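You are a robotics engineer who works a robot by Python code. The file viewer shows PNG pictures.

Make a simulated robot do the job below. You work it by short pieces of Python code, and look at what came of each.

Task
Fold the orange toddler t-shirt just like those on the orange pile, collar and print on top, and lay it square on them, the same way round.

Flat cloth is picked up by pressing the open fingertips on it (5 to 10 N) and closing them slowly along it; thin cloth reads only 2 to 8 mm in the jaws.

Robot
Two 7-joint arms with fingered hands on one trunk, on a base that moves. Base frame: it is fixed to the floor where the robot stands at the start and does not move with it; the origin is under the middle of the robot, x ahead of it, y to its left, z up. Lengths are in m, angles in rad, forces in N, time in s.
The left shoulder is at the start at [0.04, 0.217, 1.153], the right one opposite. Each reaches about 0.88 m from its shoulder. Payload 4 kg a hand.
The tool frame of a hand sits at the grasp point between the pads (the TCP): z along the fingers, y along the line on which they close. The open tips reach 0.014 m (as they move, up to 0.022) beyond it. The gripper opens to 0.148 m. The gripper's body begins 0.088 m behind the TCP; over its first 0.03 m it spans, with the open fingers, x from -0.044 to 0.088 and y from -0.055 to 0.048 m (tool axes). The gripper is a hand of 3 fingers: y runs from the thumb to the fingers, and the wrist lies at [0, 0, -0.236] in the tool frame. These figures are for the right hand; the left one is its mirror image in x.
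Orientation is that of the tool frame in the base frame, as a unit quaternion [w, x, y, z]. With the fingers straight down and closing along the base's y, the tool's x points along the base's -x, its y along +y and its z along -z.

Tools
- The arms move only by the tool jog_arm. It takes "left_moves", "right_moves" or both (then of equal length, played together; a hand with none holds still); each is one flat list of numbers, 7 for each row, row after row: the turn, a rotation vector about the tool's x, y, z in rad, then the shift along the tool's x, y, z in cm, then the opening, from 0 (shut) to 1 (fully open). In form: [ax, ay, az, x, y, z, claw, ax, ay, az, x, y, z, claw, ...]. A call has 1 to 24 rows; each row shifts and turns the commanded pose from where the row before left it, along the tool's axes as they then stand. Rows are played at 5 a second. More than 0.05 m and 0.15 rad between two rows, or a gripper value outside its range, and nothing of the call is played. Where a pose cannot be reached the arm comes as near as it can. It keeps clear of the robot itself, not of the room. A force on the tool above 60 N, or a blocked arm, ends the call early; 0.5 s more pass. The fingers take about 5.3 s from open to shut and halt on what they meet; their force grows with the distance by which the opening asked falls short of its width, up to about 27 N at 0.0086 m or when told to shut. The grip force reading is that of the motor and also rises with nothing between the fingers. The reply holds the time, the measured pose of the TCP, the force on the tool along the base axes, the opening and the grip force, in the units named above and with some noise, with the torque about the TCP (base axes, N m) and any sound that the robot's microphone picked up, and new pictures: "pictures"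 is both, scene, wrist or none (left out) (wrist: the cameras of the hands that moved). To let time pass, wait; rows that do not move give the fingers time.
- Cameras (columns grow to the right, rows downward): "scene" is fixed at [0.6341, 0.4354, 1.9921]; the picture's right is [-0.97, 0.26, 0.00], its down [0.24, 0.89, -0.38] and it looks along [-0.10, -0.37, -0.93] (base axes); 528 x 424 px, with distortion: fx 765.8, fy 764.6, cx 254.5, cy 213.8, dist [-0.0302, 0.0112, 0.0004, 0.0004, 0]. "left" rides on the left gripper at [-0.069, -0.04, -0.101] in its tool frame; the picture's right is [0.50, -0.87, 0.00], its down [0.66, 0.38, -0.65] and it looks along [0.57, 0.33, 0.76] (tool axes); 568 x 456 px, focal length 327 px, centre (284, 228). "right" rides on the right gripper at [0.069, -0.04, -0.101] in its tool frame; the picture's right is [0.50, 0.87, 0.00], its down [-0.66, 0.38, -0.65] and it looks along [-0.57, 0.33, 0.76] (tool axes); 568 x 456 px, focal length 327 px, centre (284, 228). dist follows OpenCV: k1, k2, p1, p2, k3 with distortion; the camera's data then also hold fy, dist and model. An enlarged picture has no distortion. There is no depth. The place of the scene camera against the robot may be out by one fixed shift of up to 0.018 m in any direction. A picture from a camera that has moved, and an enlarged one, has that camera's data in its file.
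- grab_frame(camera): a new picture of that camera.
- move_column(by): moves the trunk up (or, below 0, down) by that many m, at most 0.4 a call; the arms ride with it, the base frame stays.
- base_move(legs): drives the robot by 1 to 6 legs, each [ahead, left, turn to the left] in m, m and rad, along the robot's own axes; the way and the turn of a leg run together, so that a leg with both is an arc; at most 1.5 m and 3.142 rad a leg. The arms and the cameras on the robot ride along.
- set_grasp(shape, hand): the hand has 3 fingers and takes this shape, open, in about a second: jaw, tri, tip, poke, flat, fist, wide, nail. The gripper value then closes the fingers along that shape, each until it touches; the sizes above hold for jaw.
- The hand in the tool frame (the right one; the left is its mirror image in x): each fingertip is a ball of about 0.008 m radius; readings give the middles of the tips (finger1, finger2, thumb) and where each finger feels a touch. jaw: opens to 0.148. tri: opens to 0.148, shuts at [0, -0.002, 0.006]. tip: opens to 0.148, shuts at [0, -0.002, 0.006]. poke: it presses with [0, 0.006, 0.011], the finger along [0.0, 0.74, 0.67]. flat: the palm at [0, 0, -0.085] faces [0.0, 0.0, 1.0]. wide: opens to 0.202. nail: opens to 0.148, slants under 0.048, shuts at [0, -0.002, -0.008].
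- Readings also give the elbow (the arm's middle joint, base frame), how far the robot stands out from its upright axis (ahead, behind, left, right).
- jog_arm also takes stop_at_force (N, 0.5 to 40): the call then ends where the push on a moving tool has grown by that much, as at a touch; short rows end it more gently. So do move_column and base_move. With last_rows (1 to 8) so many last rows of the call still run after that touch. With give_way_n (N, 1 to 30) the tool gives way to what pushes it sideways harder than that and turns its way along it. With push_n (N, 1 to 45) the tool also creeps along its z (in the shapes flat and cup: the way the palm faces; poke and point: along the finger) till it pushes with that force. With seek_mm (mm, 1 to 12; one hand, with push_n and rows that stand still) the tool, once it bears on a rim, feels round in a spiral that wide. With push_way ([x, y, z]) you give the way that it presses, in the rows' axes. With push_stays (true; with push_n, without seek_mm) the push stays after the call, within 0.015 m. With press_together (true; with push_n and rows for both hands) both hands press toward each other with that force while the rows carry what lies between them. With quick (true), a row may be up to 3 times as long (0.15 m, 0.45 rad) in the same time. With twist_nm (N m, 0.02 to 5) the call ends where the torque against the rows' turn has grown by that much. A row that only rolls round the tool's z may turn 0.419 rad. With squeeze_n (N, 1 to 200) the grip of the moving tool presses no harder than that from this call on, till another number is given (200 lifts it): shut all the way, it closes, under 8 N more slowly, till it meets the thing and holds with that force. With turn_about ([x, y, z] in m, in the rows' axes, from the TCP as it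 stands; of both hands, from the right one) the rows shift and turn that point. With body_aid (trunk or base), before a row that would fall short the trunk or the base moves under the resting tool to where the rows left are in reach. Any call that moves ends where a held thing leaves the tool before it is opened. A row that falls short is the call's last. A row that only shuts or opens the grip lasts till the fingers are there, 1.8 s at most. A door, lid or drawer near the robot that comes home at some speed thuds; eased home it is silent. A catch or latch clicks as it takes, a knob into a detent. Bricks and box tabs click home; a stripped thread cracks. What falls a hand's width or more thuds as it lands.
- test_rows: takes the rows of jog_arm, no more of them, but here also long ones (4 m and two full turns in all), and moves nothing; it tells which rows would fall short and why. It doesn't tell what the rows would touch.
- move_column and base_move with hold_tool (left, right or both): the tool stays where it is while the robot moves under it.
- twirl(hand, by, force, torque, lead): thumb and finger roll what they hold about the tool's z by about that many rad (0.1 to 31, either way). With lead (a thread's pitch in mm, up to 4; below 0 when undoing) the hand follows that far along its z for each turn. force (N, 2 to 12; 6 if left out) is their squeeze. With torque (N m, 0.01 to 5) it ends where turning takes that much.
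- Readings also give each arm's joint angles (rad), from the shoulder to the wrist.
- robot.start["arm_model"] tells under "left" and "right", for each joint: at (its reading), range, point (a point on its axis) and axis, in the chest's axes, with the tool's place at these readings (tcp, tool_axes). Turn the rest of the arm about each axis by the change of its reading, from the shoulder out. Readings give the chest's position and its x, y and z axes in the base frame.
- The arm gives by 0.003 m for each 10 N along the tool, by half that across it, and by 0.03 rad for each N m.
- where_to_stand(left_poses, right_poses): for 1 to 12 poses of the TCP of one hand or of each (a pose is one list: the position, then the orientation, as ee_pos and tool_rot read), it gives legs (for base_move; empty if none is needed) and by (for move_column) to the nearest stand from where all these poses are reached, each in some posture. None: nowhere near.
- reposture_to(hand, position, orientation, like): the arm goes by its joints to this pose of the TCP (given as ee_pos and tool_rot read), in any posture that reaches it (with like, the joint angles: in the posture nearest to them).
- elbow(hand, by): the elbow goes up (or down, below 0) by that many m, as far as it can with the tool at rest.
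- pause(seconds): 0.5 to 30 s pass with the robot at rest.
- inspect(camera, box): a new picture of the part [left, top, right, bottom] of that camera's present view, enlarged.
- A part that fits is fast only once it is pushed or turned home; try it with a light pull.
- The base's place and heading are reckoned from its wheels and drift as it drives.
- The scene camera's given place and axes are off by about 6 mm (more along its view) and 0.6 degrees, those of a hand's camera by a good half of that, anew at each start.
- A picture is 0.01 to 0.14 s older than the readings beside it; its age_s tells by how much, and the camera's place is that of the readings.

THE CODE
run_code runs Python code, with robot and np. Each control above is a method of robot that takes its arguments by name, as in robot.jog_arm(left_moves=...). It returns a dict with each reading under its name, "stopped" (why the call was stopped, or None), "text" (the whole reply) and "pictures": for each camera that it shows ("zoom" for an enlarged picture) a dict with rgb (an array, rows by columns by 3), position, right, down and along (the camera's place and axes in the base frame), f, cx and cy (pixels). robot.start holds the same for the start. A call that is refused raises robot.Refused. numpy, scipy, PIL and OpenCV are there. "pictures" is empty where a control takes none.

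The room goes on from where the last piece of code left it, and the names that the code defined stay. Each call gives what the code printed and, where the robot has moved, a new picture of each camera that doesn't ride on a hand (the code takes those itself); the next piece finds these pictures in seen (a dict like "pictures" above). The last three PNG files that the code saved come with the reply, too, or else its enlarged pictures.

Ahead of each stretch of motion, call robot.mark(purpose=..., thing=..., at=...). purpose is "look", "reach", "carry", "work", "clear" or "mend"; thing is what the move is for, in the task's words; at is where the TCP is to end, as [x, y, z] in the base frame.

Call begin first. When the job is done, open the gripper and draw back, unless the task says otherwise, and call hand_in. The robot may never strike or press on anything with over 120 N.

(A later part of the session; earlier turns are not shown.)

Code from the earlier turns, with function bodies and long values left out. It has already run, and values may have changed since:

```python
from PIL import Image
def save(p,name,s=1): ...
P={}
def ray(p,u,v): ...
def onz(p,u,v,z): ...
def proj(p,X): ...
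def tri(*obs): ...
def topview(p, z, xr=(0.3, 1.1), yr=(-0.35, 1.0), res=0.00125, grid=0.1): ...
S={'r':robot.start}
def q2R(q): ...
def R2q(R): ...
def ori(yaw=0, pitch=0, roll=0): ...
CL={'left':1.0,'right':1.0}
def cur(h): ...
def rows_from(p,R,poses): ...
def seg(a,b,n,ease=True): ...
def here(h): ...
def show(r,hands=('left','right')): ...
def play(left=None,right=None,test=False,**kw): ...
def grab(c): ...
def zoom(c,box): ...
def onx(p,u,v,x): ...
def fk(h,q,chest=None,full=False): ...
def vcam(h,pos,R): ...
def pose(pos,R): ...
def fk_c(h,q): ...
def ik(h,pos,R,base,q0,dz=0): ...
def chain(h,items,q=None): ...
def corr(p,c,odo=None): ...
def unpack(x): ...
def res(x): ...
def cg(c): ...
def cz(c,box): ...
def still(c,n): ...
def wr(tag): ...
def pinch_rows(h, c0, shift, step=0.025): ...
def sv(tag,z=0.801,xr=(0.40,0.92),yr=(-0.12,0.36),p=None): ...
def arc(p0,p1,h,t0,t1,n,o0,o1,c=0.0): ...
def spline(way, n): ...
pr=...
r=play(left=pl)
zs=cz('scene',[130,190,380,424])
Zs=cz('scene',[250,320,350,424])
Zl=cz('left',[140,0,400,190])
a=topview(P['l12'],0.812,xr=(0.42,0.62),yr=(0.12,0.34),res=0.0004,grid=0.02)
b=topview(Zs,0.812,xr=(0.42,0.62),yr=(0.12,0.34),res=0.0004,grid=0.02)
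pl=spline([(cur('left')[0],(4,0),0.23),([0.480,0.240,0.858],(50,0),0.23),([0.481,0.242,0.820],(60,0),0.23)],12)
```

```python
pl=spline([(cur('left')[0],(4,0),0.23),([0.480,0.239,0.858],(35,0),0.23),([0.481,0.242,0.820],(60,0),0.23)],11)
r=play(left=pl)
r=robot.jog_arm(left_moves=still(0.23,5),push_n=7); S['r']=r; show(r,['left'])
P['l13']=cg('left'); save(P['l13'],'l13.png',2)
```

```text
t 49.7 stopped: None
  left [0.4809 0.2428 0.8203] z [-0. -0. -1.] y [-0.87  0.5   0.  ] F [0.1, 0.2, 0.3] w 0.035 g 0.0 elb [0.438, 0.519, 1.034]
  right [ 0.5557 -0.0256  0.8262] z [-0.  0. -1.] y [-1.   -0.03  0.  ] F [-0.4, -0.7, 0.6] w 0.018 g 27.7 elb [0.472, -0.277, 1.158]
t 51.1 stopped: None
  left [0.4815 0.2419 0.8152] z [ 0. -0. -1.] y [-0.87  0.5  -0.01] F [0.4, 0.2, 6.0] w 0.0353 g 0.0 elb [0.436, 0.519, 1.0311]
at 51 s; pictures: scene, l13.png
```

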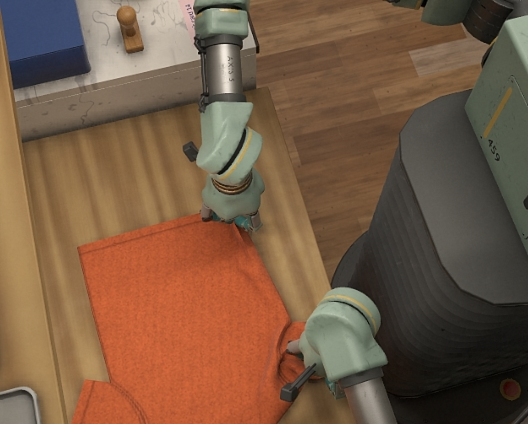

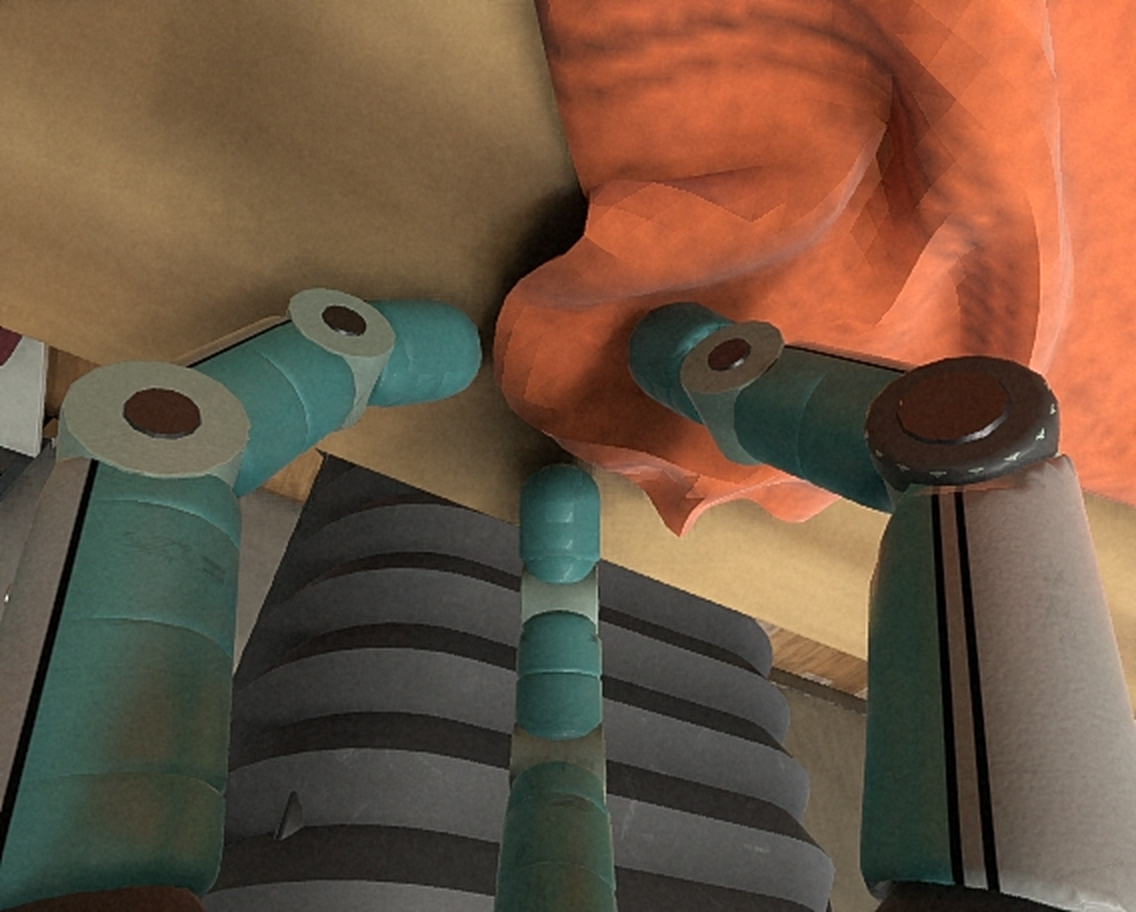

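```python
r=robot.jog_arm(left_moves=pinch_rows('left',0.23,[0.007,-0.004,0]),push_n=7); S['r']=r; CL['left']=0; show(r,['left']); print(r['left_fingertips'])
P['l14']=cg('left'); save(P['l14'],'l14.png',2)
```

```text
t 54.7 stopped: None
  left [0.4865 0.2393 0.8123] z [-0. -0. -1.] y [-0.87  0.5   0.  ] F [-1.6, 0.6, 7.8] w 0.017 g 27.1 elb [0.438, 0.515, 1.03]
[[-0.0095, 0.0064, 0.0031], [0.0076, 0.0047, 0.0027], [0.0007, -0.0089, 0.0018]]
at 55 s; pictures: scene, l14.png
```

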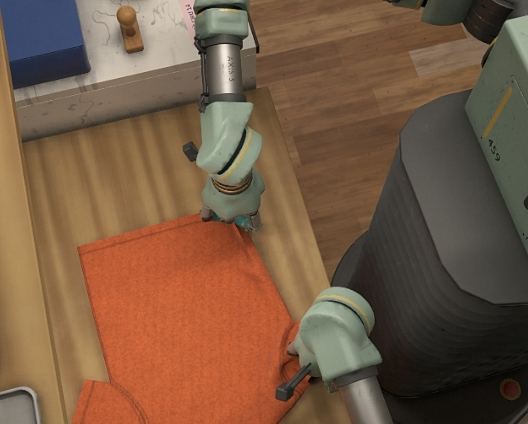

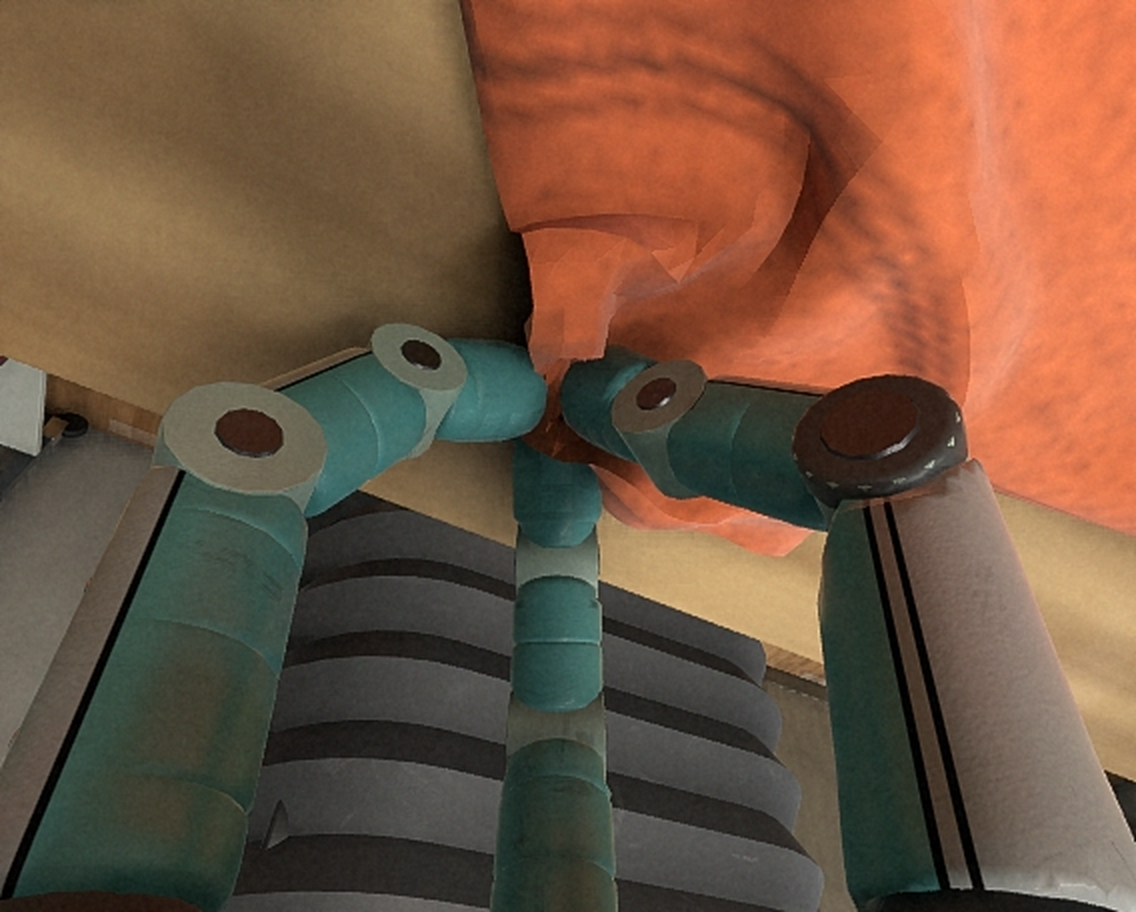

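```python
robot.mark(purpose="mend",thing="orange t-shirt, smooth the near sleeve",at=[0.458,0.252,0.835])
pl=spline([(cur('left')[0],(60,0),0),([0.476,0.246,0.828],(60,0),0),([0.458,0.252,0.835],(60,0),0)],6)
r=play(left=pl)
P['l15']=cg('left'); save(P['l15'],'l15.png',2); zs=cz('scene',[130,190,380,424]); save(zs,'zs15.png',2)
```

```text
t 56.5 stopped: None
  left [0.4584 0.2519 0.8325] z [-0.  0. -1.] y [-0.86  0.5   0.  ] F [1.1, -0.5, -0.1] w 0.017 g 27.1 elb [0.434, 0.528, 1.041]
  right [ 0.5556 -0.0254  0.8262] z [-0.  0. -1.] y [-1.   -0.03  0.  ] F [-0.5, 0.6, 0.6] w 0.0177 g 26.7 elb [0.472, -0.277, 1.158]
at 57 s; pictures: scene, l15.png, zs15.png
```

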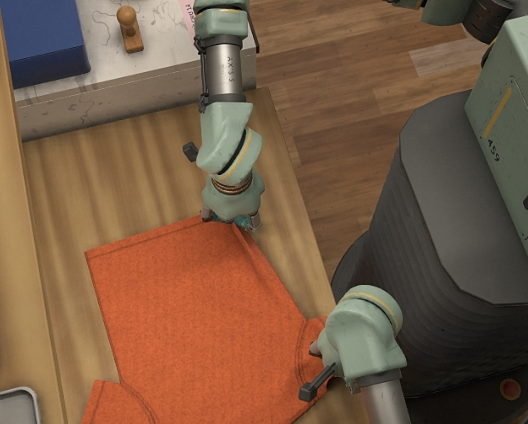

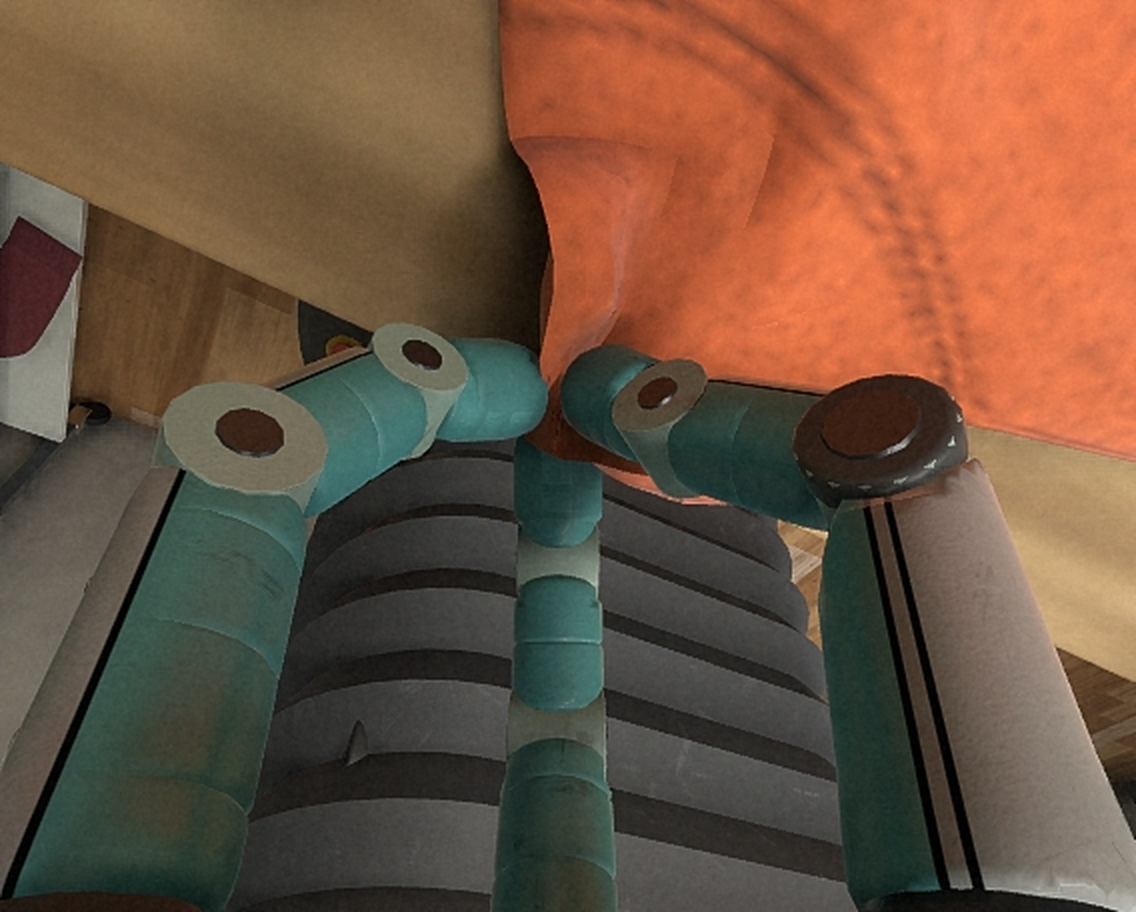

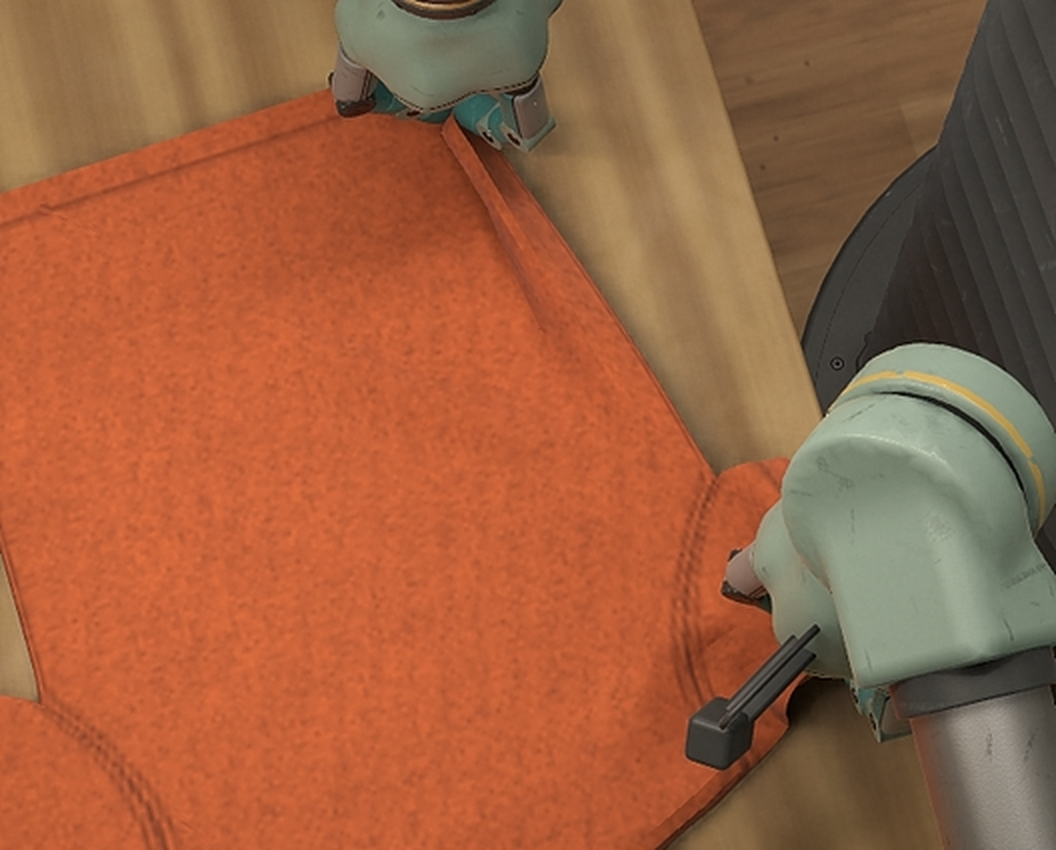

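```python
s15=sv('15')
zz=cz('scene',[60,220,180,424]); save(zz,'zz.png',2)
print('hemF',onz(s15,86,252,0.801),'pitF',onz(zs,39/2,703/2,0.801),'pitN',onz(zs,717/2,472/2,0.803))
```

```text
hemF [ 0.8086 -0.0387  0.801 ] pitF [0.7959 0.1876 0.801 ] pitN [0.4889 0.1661 0.803 ]
at 57 s; pictures: ts15.png, zz.png
```

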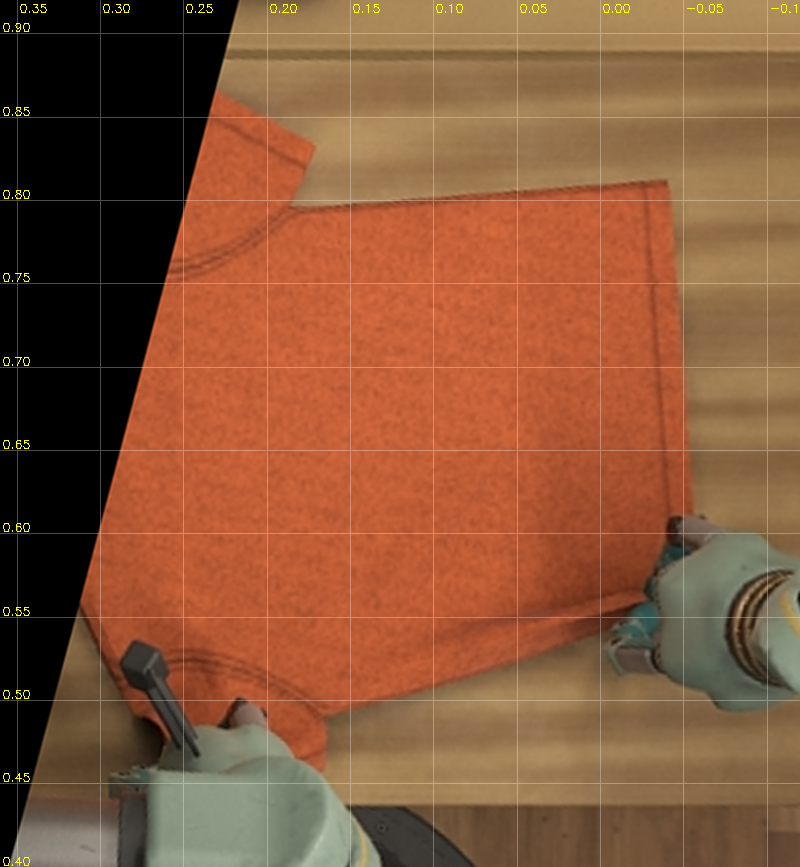

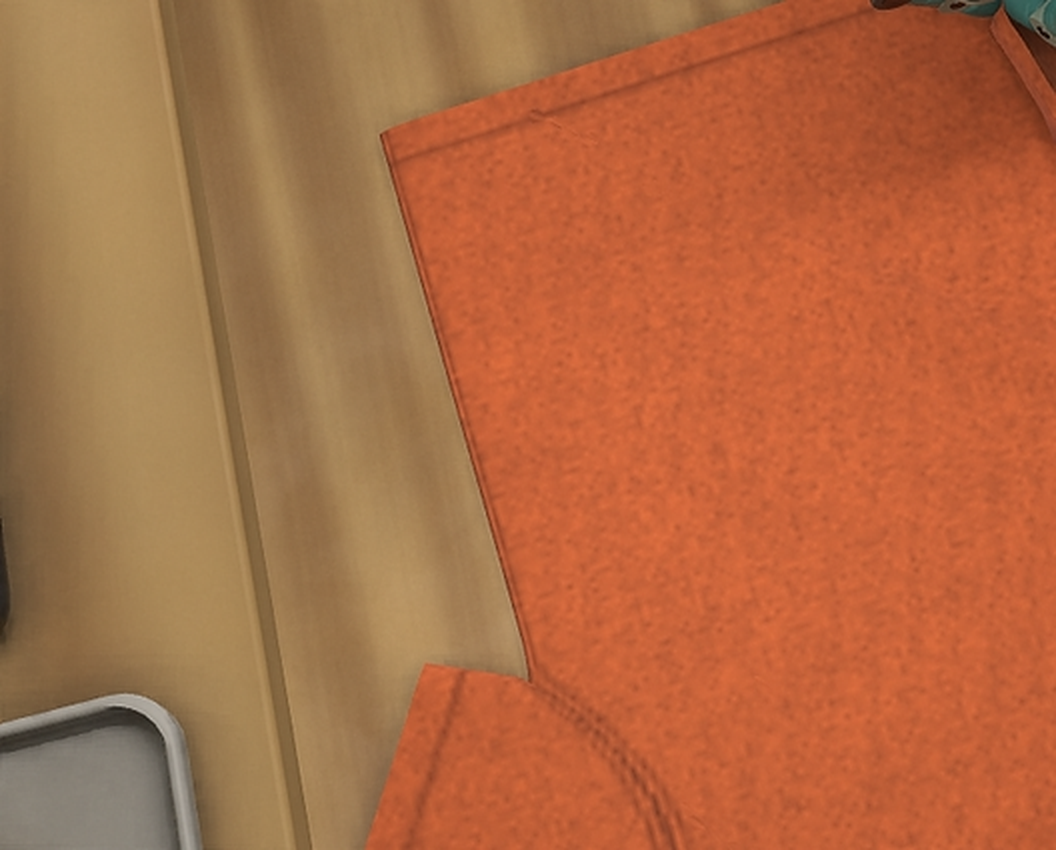

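```python
robot.mark(purpose="work",thing="orange t-shirt, fold the near side in",at=[0.628,0.26,0.832])
pl=spline([(cur('left')[0],(60,0),0),([0.503,0.254,0.874],(60,-3),0),([0.552,0.256,0.906],(60,-10),0),([0.594,0.258,0.868],(60,-20),0),([0.628,0.260,0.834],(60,-28),0)],16)
pr=spline([(cur('right')[0],(91.5,0),0),([0.563,-0.025,0.838],(91.5,-8),0),([0.574,-0.024,0.846],(91.5,-18),0),([0.587,-0.024,0.835],(91.5,-30),0),([0.596,-0.024,0.824],(91.5,-40),0)],16)
play(left=pl,right=pr,test=True)
r=play(left=pl,right=pr)
wr('16'); zs=cz('scene',[130,190,330,424]); save(zs,'zs16.png',2)
```

```text
every row is in reach
left fingertips at the last pose, as now bent (base frame): [[0.627, 0.27, 0.831], [0.619, 0.255, 0.835], [0.635, 0.255, 0.828]]
right fingertips at the last pose, as now bent (base frame): [[0.594, -0.031, 0.824], [0.592, -0.019, 0.826], [0.602, -0.024, 0.817]]
t 61.6 stopped: None
  left [0.6287 0.2601 0.8339] z [-0.46 -0.   -0.89] y [-0.77  0.5   0.4 ] F [-0.3, -0.5, -0.8] w 0.017 g 27.1 elb [0.5, 0.409, 1.095]
  right [ 0.5964 -0.0243  0.8236] z [-0.64 -0.   -0.77] y [-0.77 -0.02  0.64] F [0.6, -0.4, 2.0] w 0.0164 g 26.9 elb [0.512, -0.139, 1.118]
at 62 s; pictures: scene, l16.png, r16.png, zs16.png
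```

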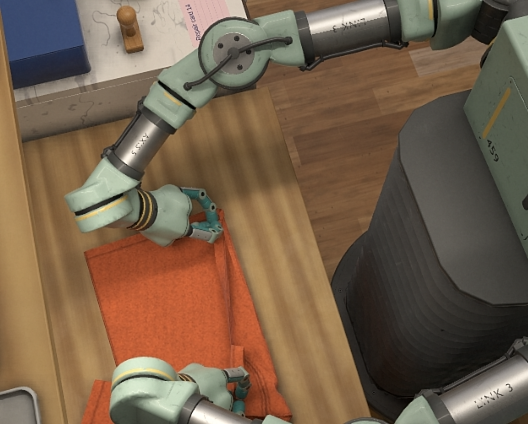

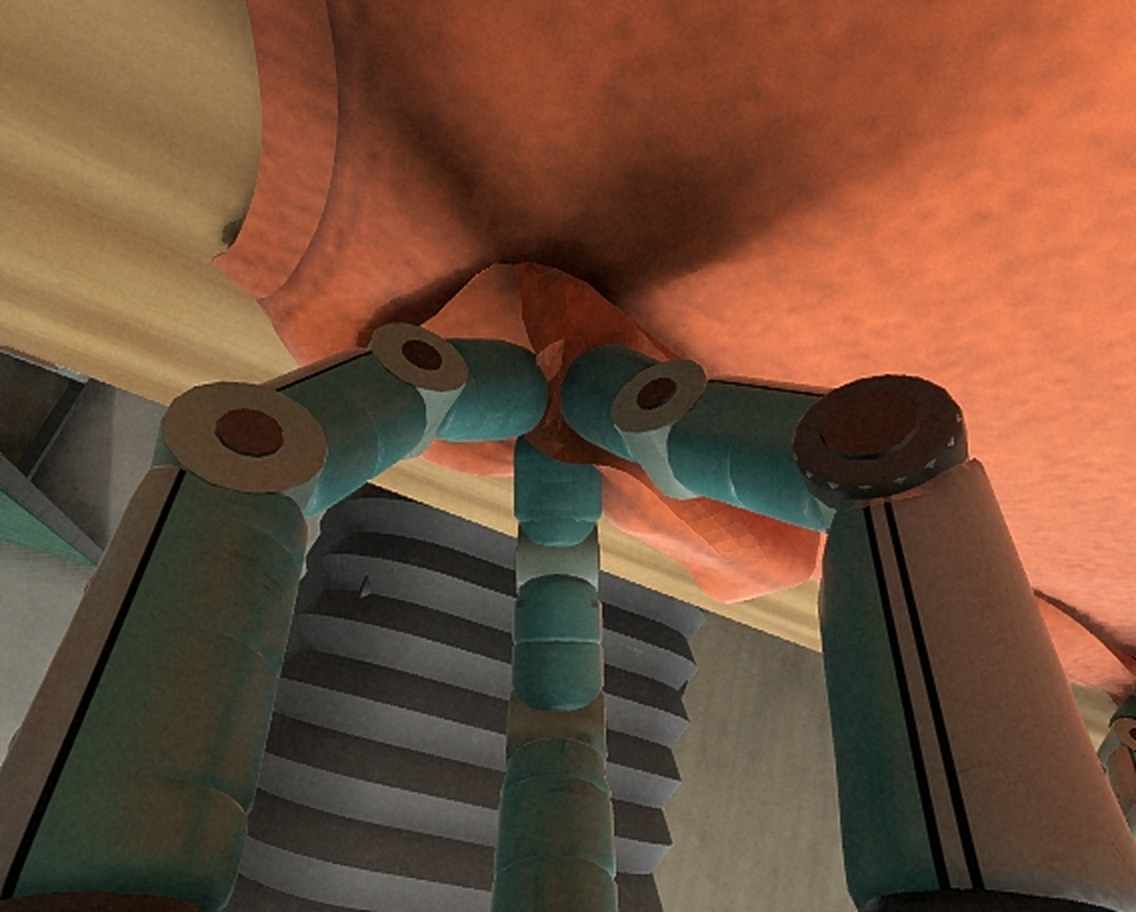

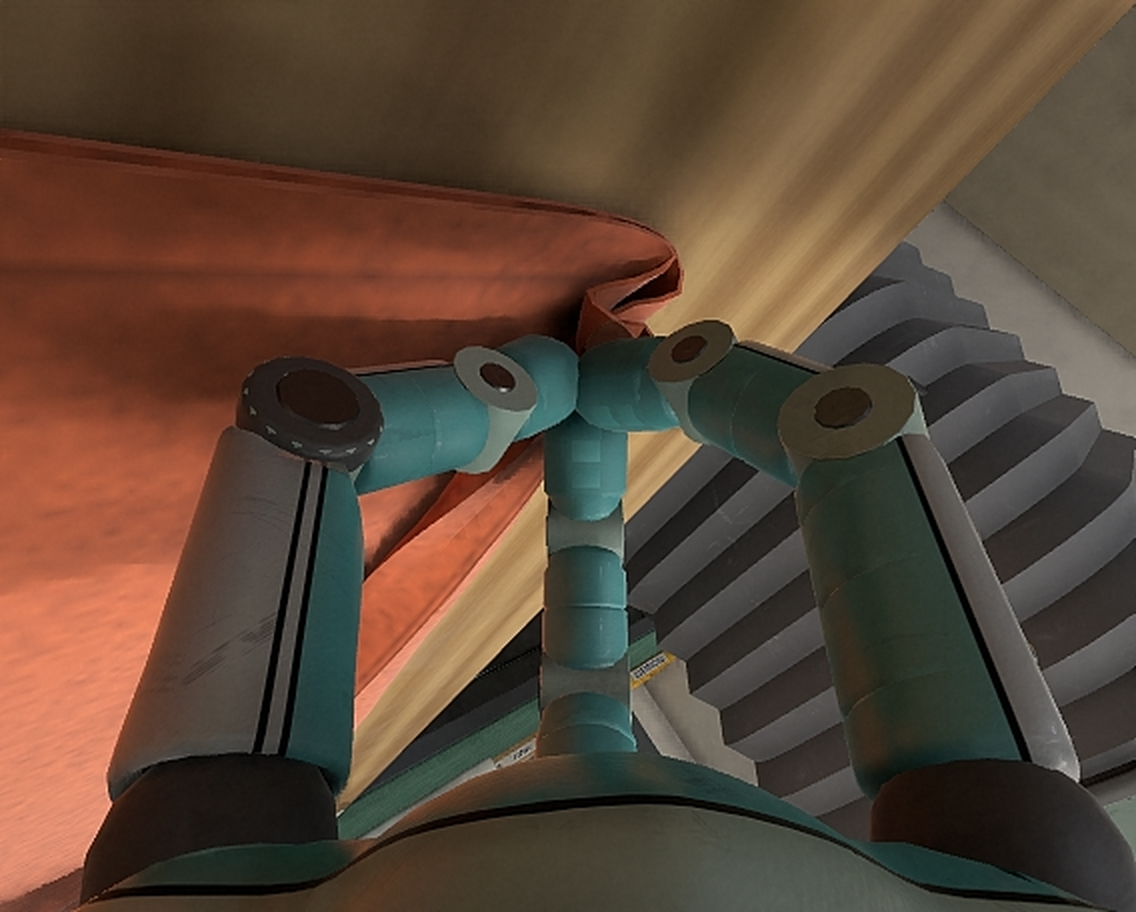

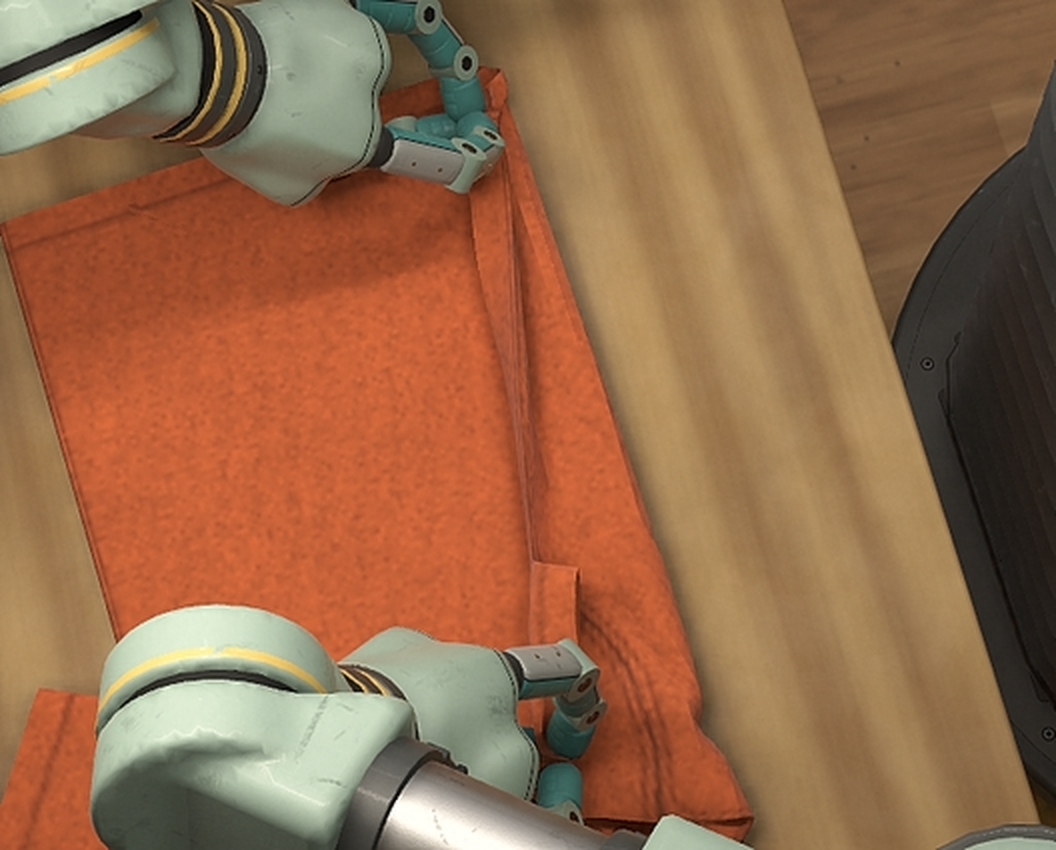

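```python
for u,v in [(502,70),(512,120),(560,270),(610,410),(660,550),(700,700),(752,815)]: print('fold',onz(zs,u/2,v/2,0.806))
print('far',onz(zs,2/2,222/2,0.801),onz(zs,118/2,635/2,0.801))
print('seam',[onz(zs,u/2,v/2,0.82) for u,v in [(507,180),(522,380),(532,562),(578,568)]])
sv('16',z=0.806,xr=(0.45,0.88),yr=(-0.1,0.33))
print('collar',onz(P['l16'],212/2,258/2,0.803))
```

```text
fold [ 0.5724 -0.0521  0.806 ]
fold [ 0.574  -0.0268  0.806 ]
fold [0.5707 0.049  0.806 ]
fold [0.5656 0.1175 0.806 ]
fold [0.5607 0.1834 0.806 ]
fold [0.5611 0.2497 0.806 ]
fold [0.5529 0.3011 0.806 ]
far [ 0.8103 -0.0405  0.801 ] [0.7952 0.1578 0.801 ]
seam [array([0.584 , 0.0061, 0.82  ]), array([0.6002, 0.0982, 0.82  ]), array([0.6158, 0.1772, 0.82  ]), array([0.5974, 0.1848, 0.82  ])]
collar [0.575  0.3369 0.803 ]
at 62 s; pictures: ts16.png
```

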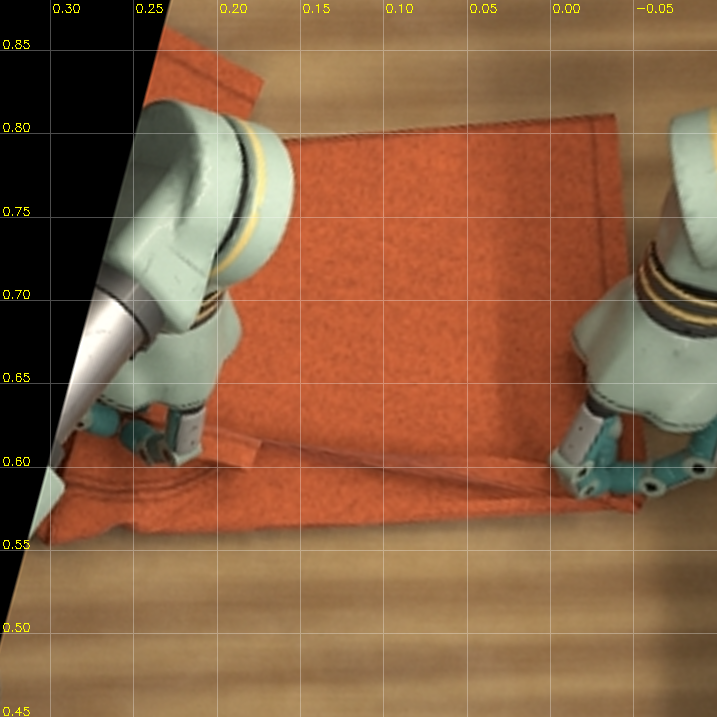

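```python
pl=seg(here('left'),([0.636,0.260,0.823],ori(60,-30),0),3); pr=seg(here('right'),([0.603,-0.024,0.821],ori(91.5,-42),0),3)
r=play(left=pl,right=pr)
robot.mark(purpose="clear",thing="orange t-shirt, near flap",at=[0.665,0.262,0.90])
pl=seg(here('left'),([0.646,0.260,0.828],ori(60,-30),0.2),5,False)+spline([([0.646,0.260,0.828],(60,-30),0.2),([0.664,0.261,0.845],(60,-22),0.23),([0.670,0.262,0.90],(60,-5),0.23)],8)
pr=seg(here('right'),([0.613,-0.024,0.827],ori(91.5,-42),0.2),5,False)+spline([([0.613,-0.024,0.827],(91.5,-42),0.2),([0.635,-0.024,0.842],(91.5,-28),0.23),([0.650,-0.024,0.90],(91.5,-5),0.23)],8)
r=play(left=pl,right=pr)
wr('17'); zs=cz('scene',[130,190,330,424]); save(zs,'zs17.png',2)
```

```text
t 63.6 stopped: None
  left [0.6354 0.2595 0.8222] z [-0.5   0.   -0.87] y [-0.75  0.5   0.43] F [0.4, -0.1, -0.1] w 0.017 g 27.2 elb [0.505, 0.383, 1.091]
  right [ 0.6027 -0.0243  0.8209] z [-0.67  0.   -0.74] y [-0.74 -0.03  0.67] F [0.2, -0.3, 2.1] w 0.0164 g 26.8 elb [0.512, -0.114, 1.104]
t 67.7 stopped: None
  left [0.6688 0.2626 0.9002] z [-0.09 -0.   -1.  ] y [-0.86  0.5   0.08] F [-0.2, 0.1, -0.6] w 0.0316 g 0.1 elb [0.488, 0.462, 1.127]
  right [ 0.6494 -0.0245  0.9006] z [-0.09  0.   -1.  ] y [-1.   -0.03  0.09] F [-0.2, -0.4, 0.0] w 0.0335 g 0.0 elb [0.488, -0.233, 1.202]
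at 68 s; pictures: scene, l17.png, r17.png, zs17.png
```

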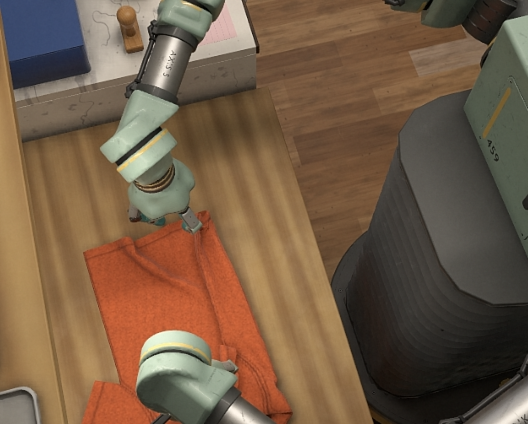

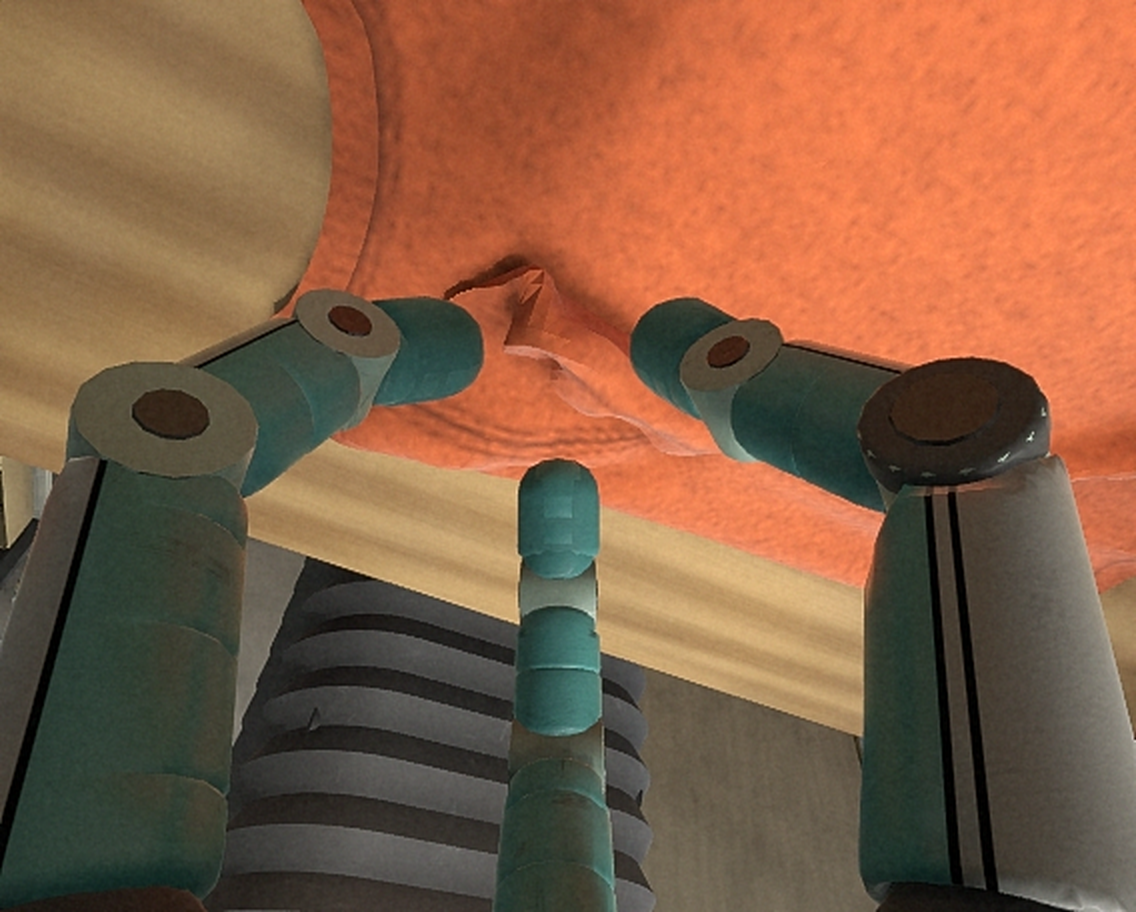

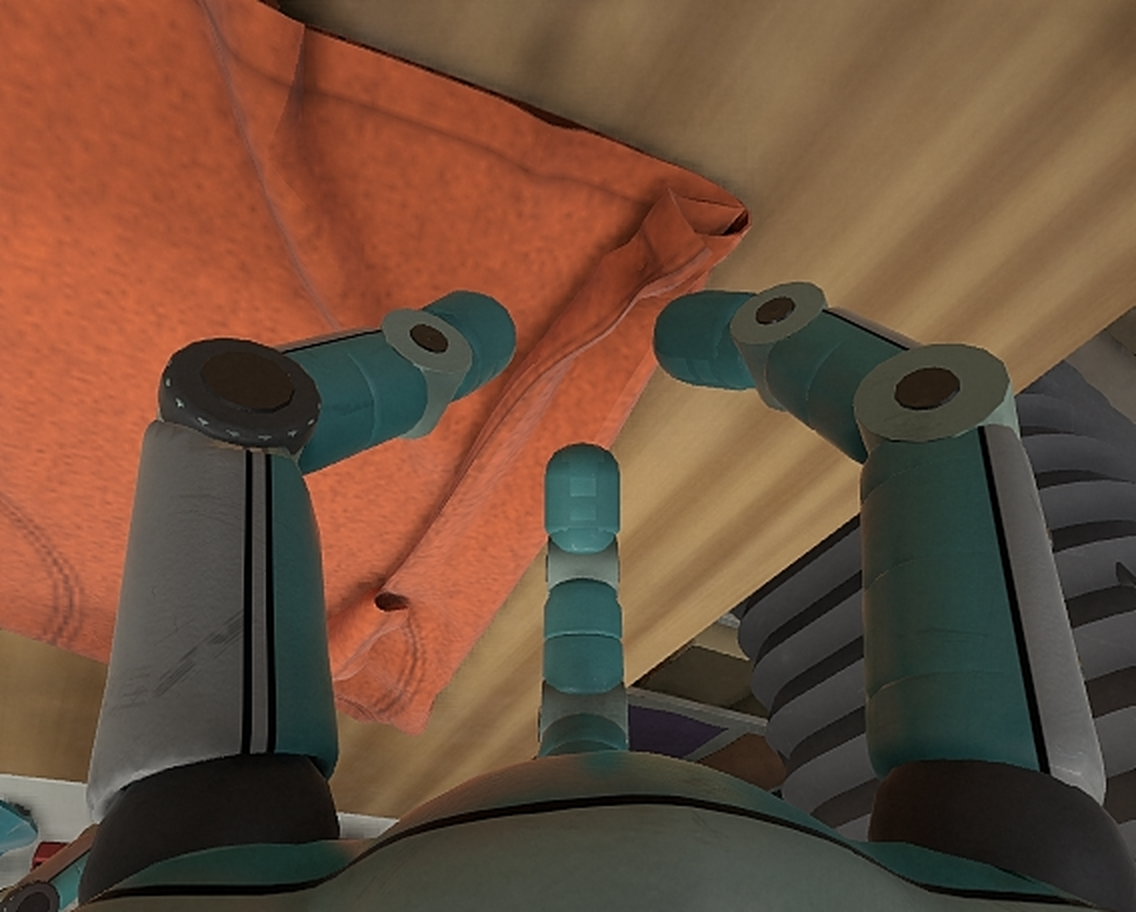

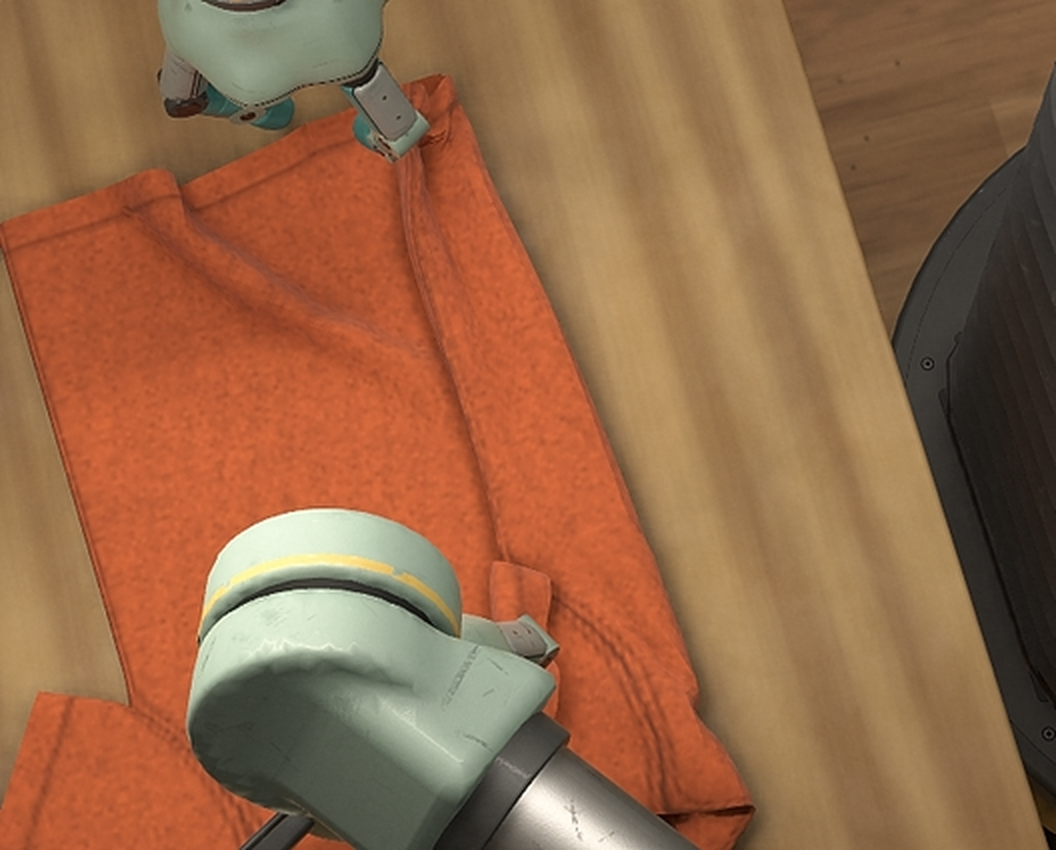

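```python
save(cz('right',[250,60,400,200]),'za.png',2)
save(cz('left',[150,110,390,260]),'zb.png',2)
sv('17',z=0.804,xr=(0.48,0.92),yr=(-0.1,0.33))
```

```text
at 68 s; pictures: za.png, zb.png, ts17.png
```

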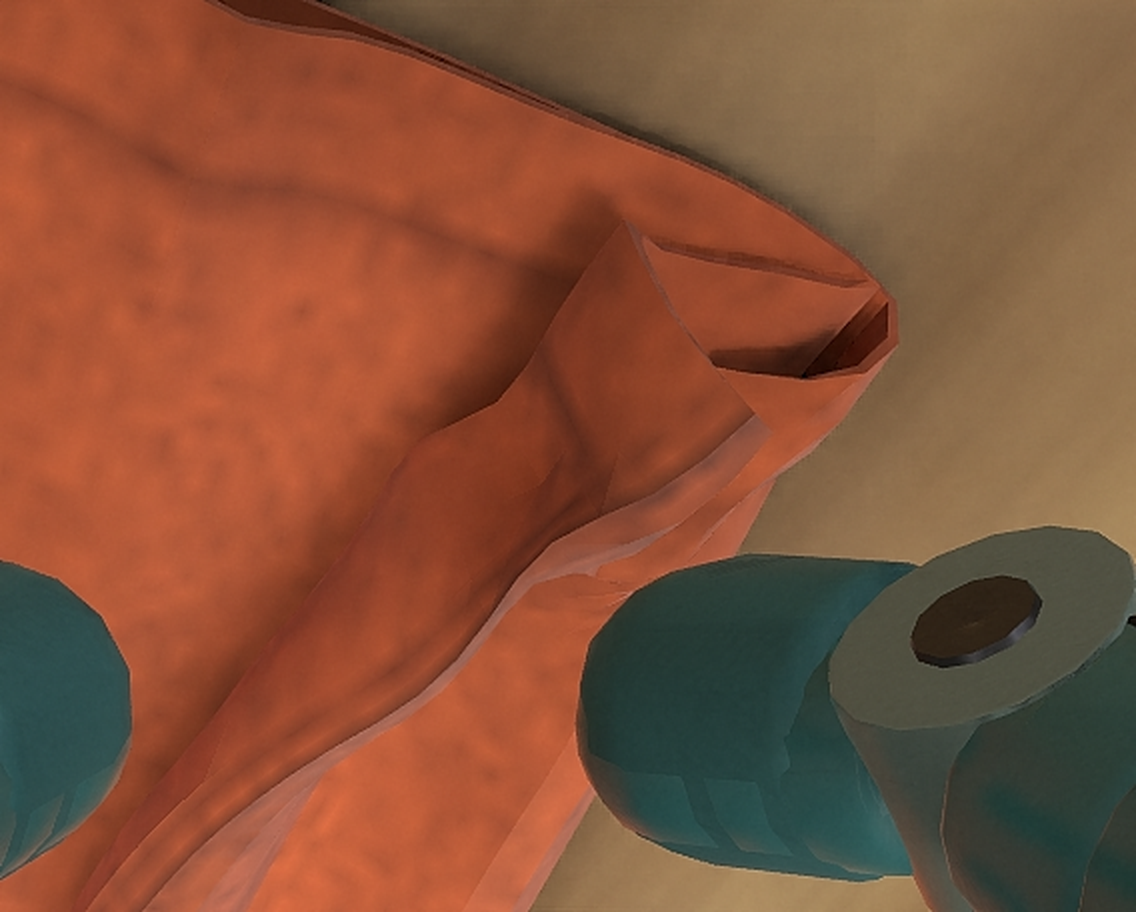

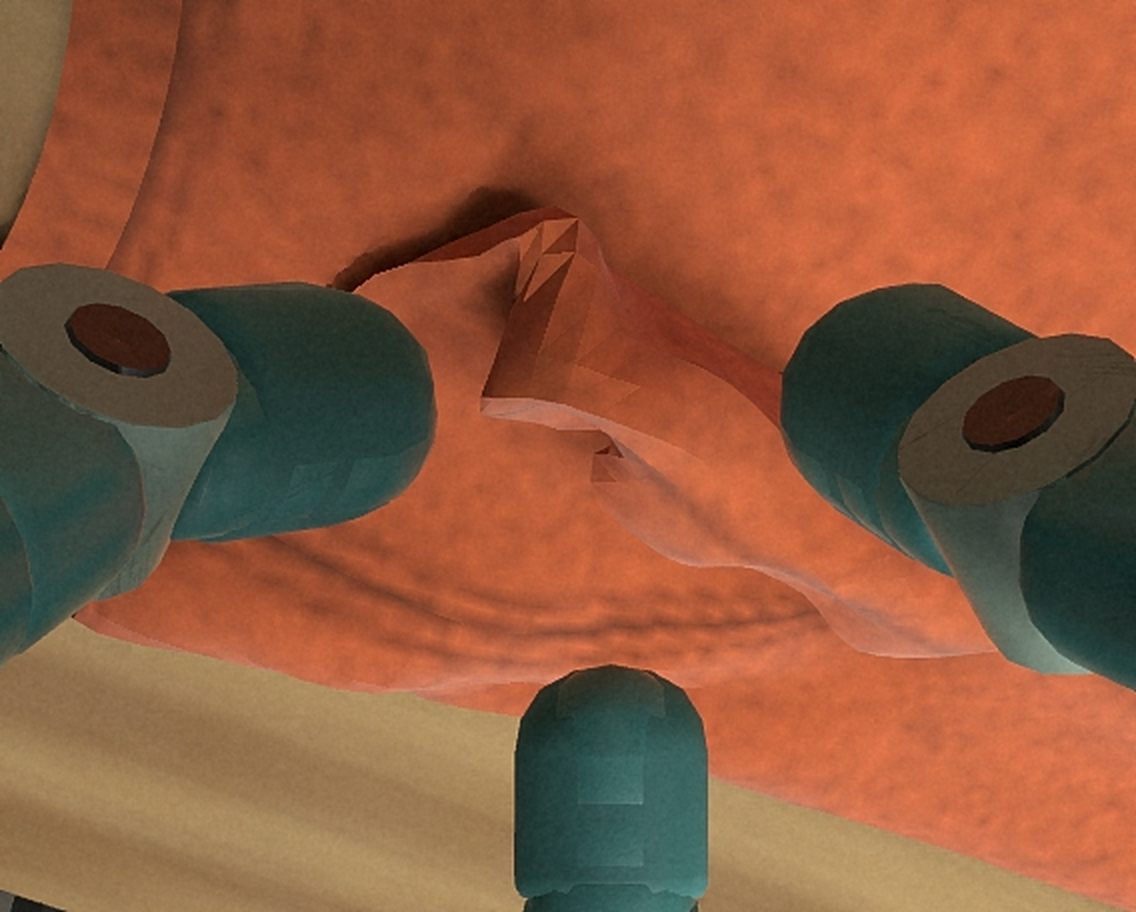

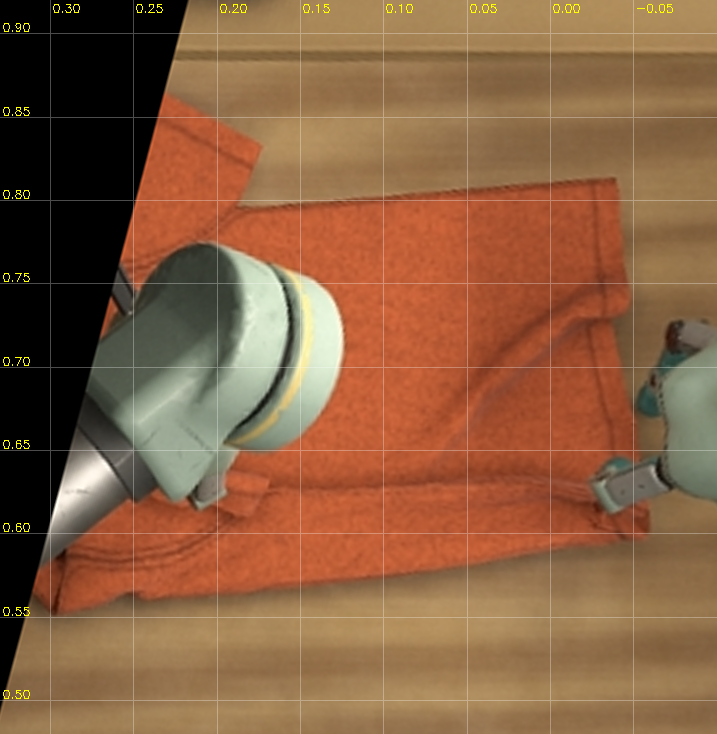

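```python
robot.mark(purpose="reach",thing="orange t-shirt, far sleeve and hem corner",at=[0.86,0.25,0.875])
r=robot.base_move(legs=[[0.10,0.0,0.0]]); S['r']=r; show(r); print(r['robot x, y, heading'])
pl=seg(here('left'),([0.858,0.250,0.875],ori(49),0.23),6); pr=seg(here('right'),([0.795,-0.026,0.875],ori(109),0.23),6)
tl=pl+seg(pl[-1],([0.863,0.251,0.812],ori(49),0.23),2)+seg(([0.863,0.251,0.812],ori(49),0),([0.73,0.245,0.93],ori(49,20),0),4)+seg(([0.73,0.245,0.93],ori(49,20),0),([0.62,0.24,0.83],ori(49,45),0),6)
tr=pr+seg(pr[-1],([0.795,-0.026,0.812],ori(109),0.23),2)+seg(([0.795,-0.026,0.812],ori(109),0),([0.75,-0.03,0.86],ori(109,25),0),4)+seg(([0.75,-0.03,0.86],ori(109,25),0),([0.715,-0.03,0.83],ori(109,55),0),6)
play(left=tl,right=tr,test=True)
```

```text
t 69.5 stopped: None
  left [0.7664 0.2618 0.8992] z [-0.09 -0.   -1.  ] y [-0.86  0.51  0.08] F [0.1, 0.2, -0.1] w 0.0316 g 0.0 elb [0.585, 0.461, 1.127]
  right [ 0.7464 -0.0252  0.8999] z [-0.08  0.   -1.  ] y [-1.   -0.03  0.08] F [-0.3, 0.1, 0.3] w 0.0335 g 0.0 elb [0.584, -0.234, 1.202]
[0.202, 0.1154, -0.004]
left hand would fall short: row 16, 17, 18 (row 16: joint 5 at its end (1 is at the shoulder); short by 0.016 m and 0.052 rad; another posture of the arm reaches the last pose; with body_aid the robot looks for a place from which the rows are in reach)
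right hand would fall short: row 15, 16, 17, 18 (row 15: joint 5 at its end (1 is at the shoulder); short by 0.004 m and 0.035 rad; another posture of the arm reaches the last pose; with body_aid the robot looks for a place from which the rows are in reach)
left fingertips at the last pose, as now bent (base frame): [[0.628, 0.264, 0.83], [0.608, 0.232, 0.81], [0.638, 0.224, 0.84]]
right fingertips at the last pose, as now bent (base frame): [[0.717, -0.055, 0.824], [0.709, -0.014, 0.812], [0.733, -0.022, 0.847]]
at 70 s; pictures: scene
```

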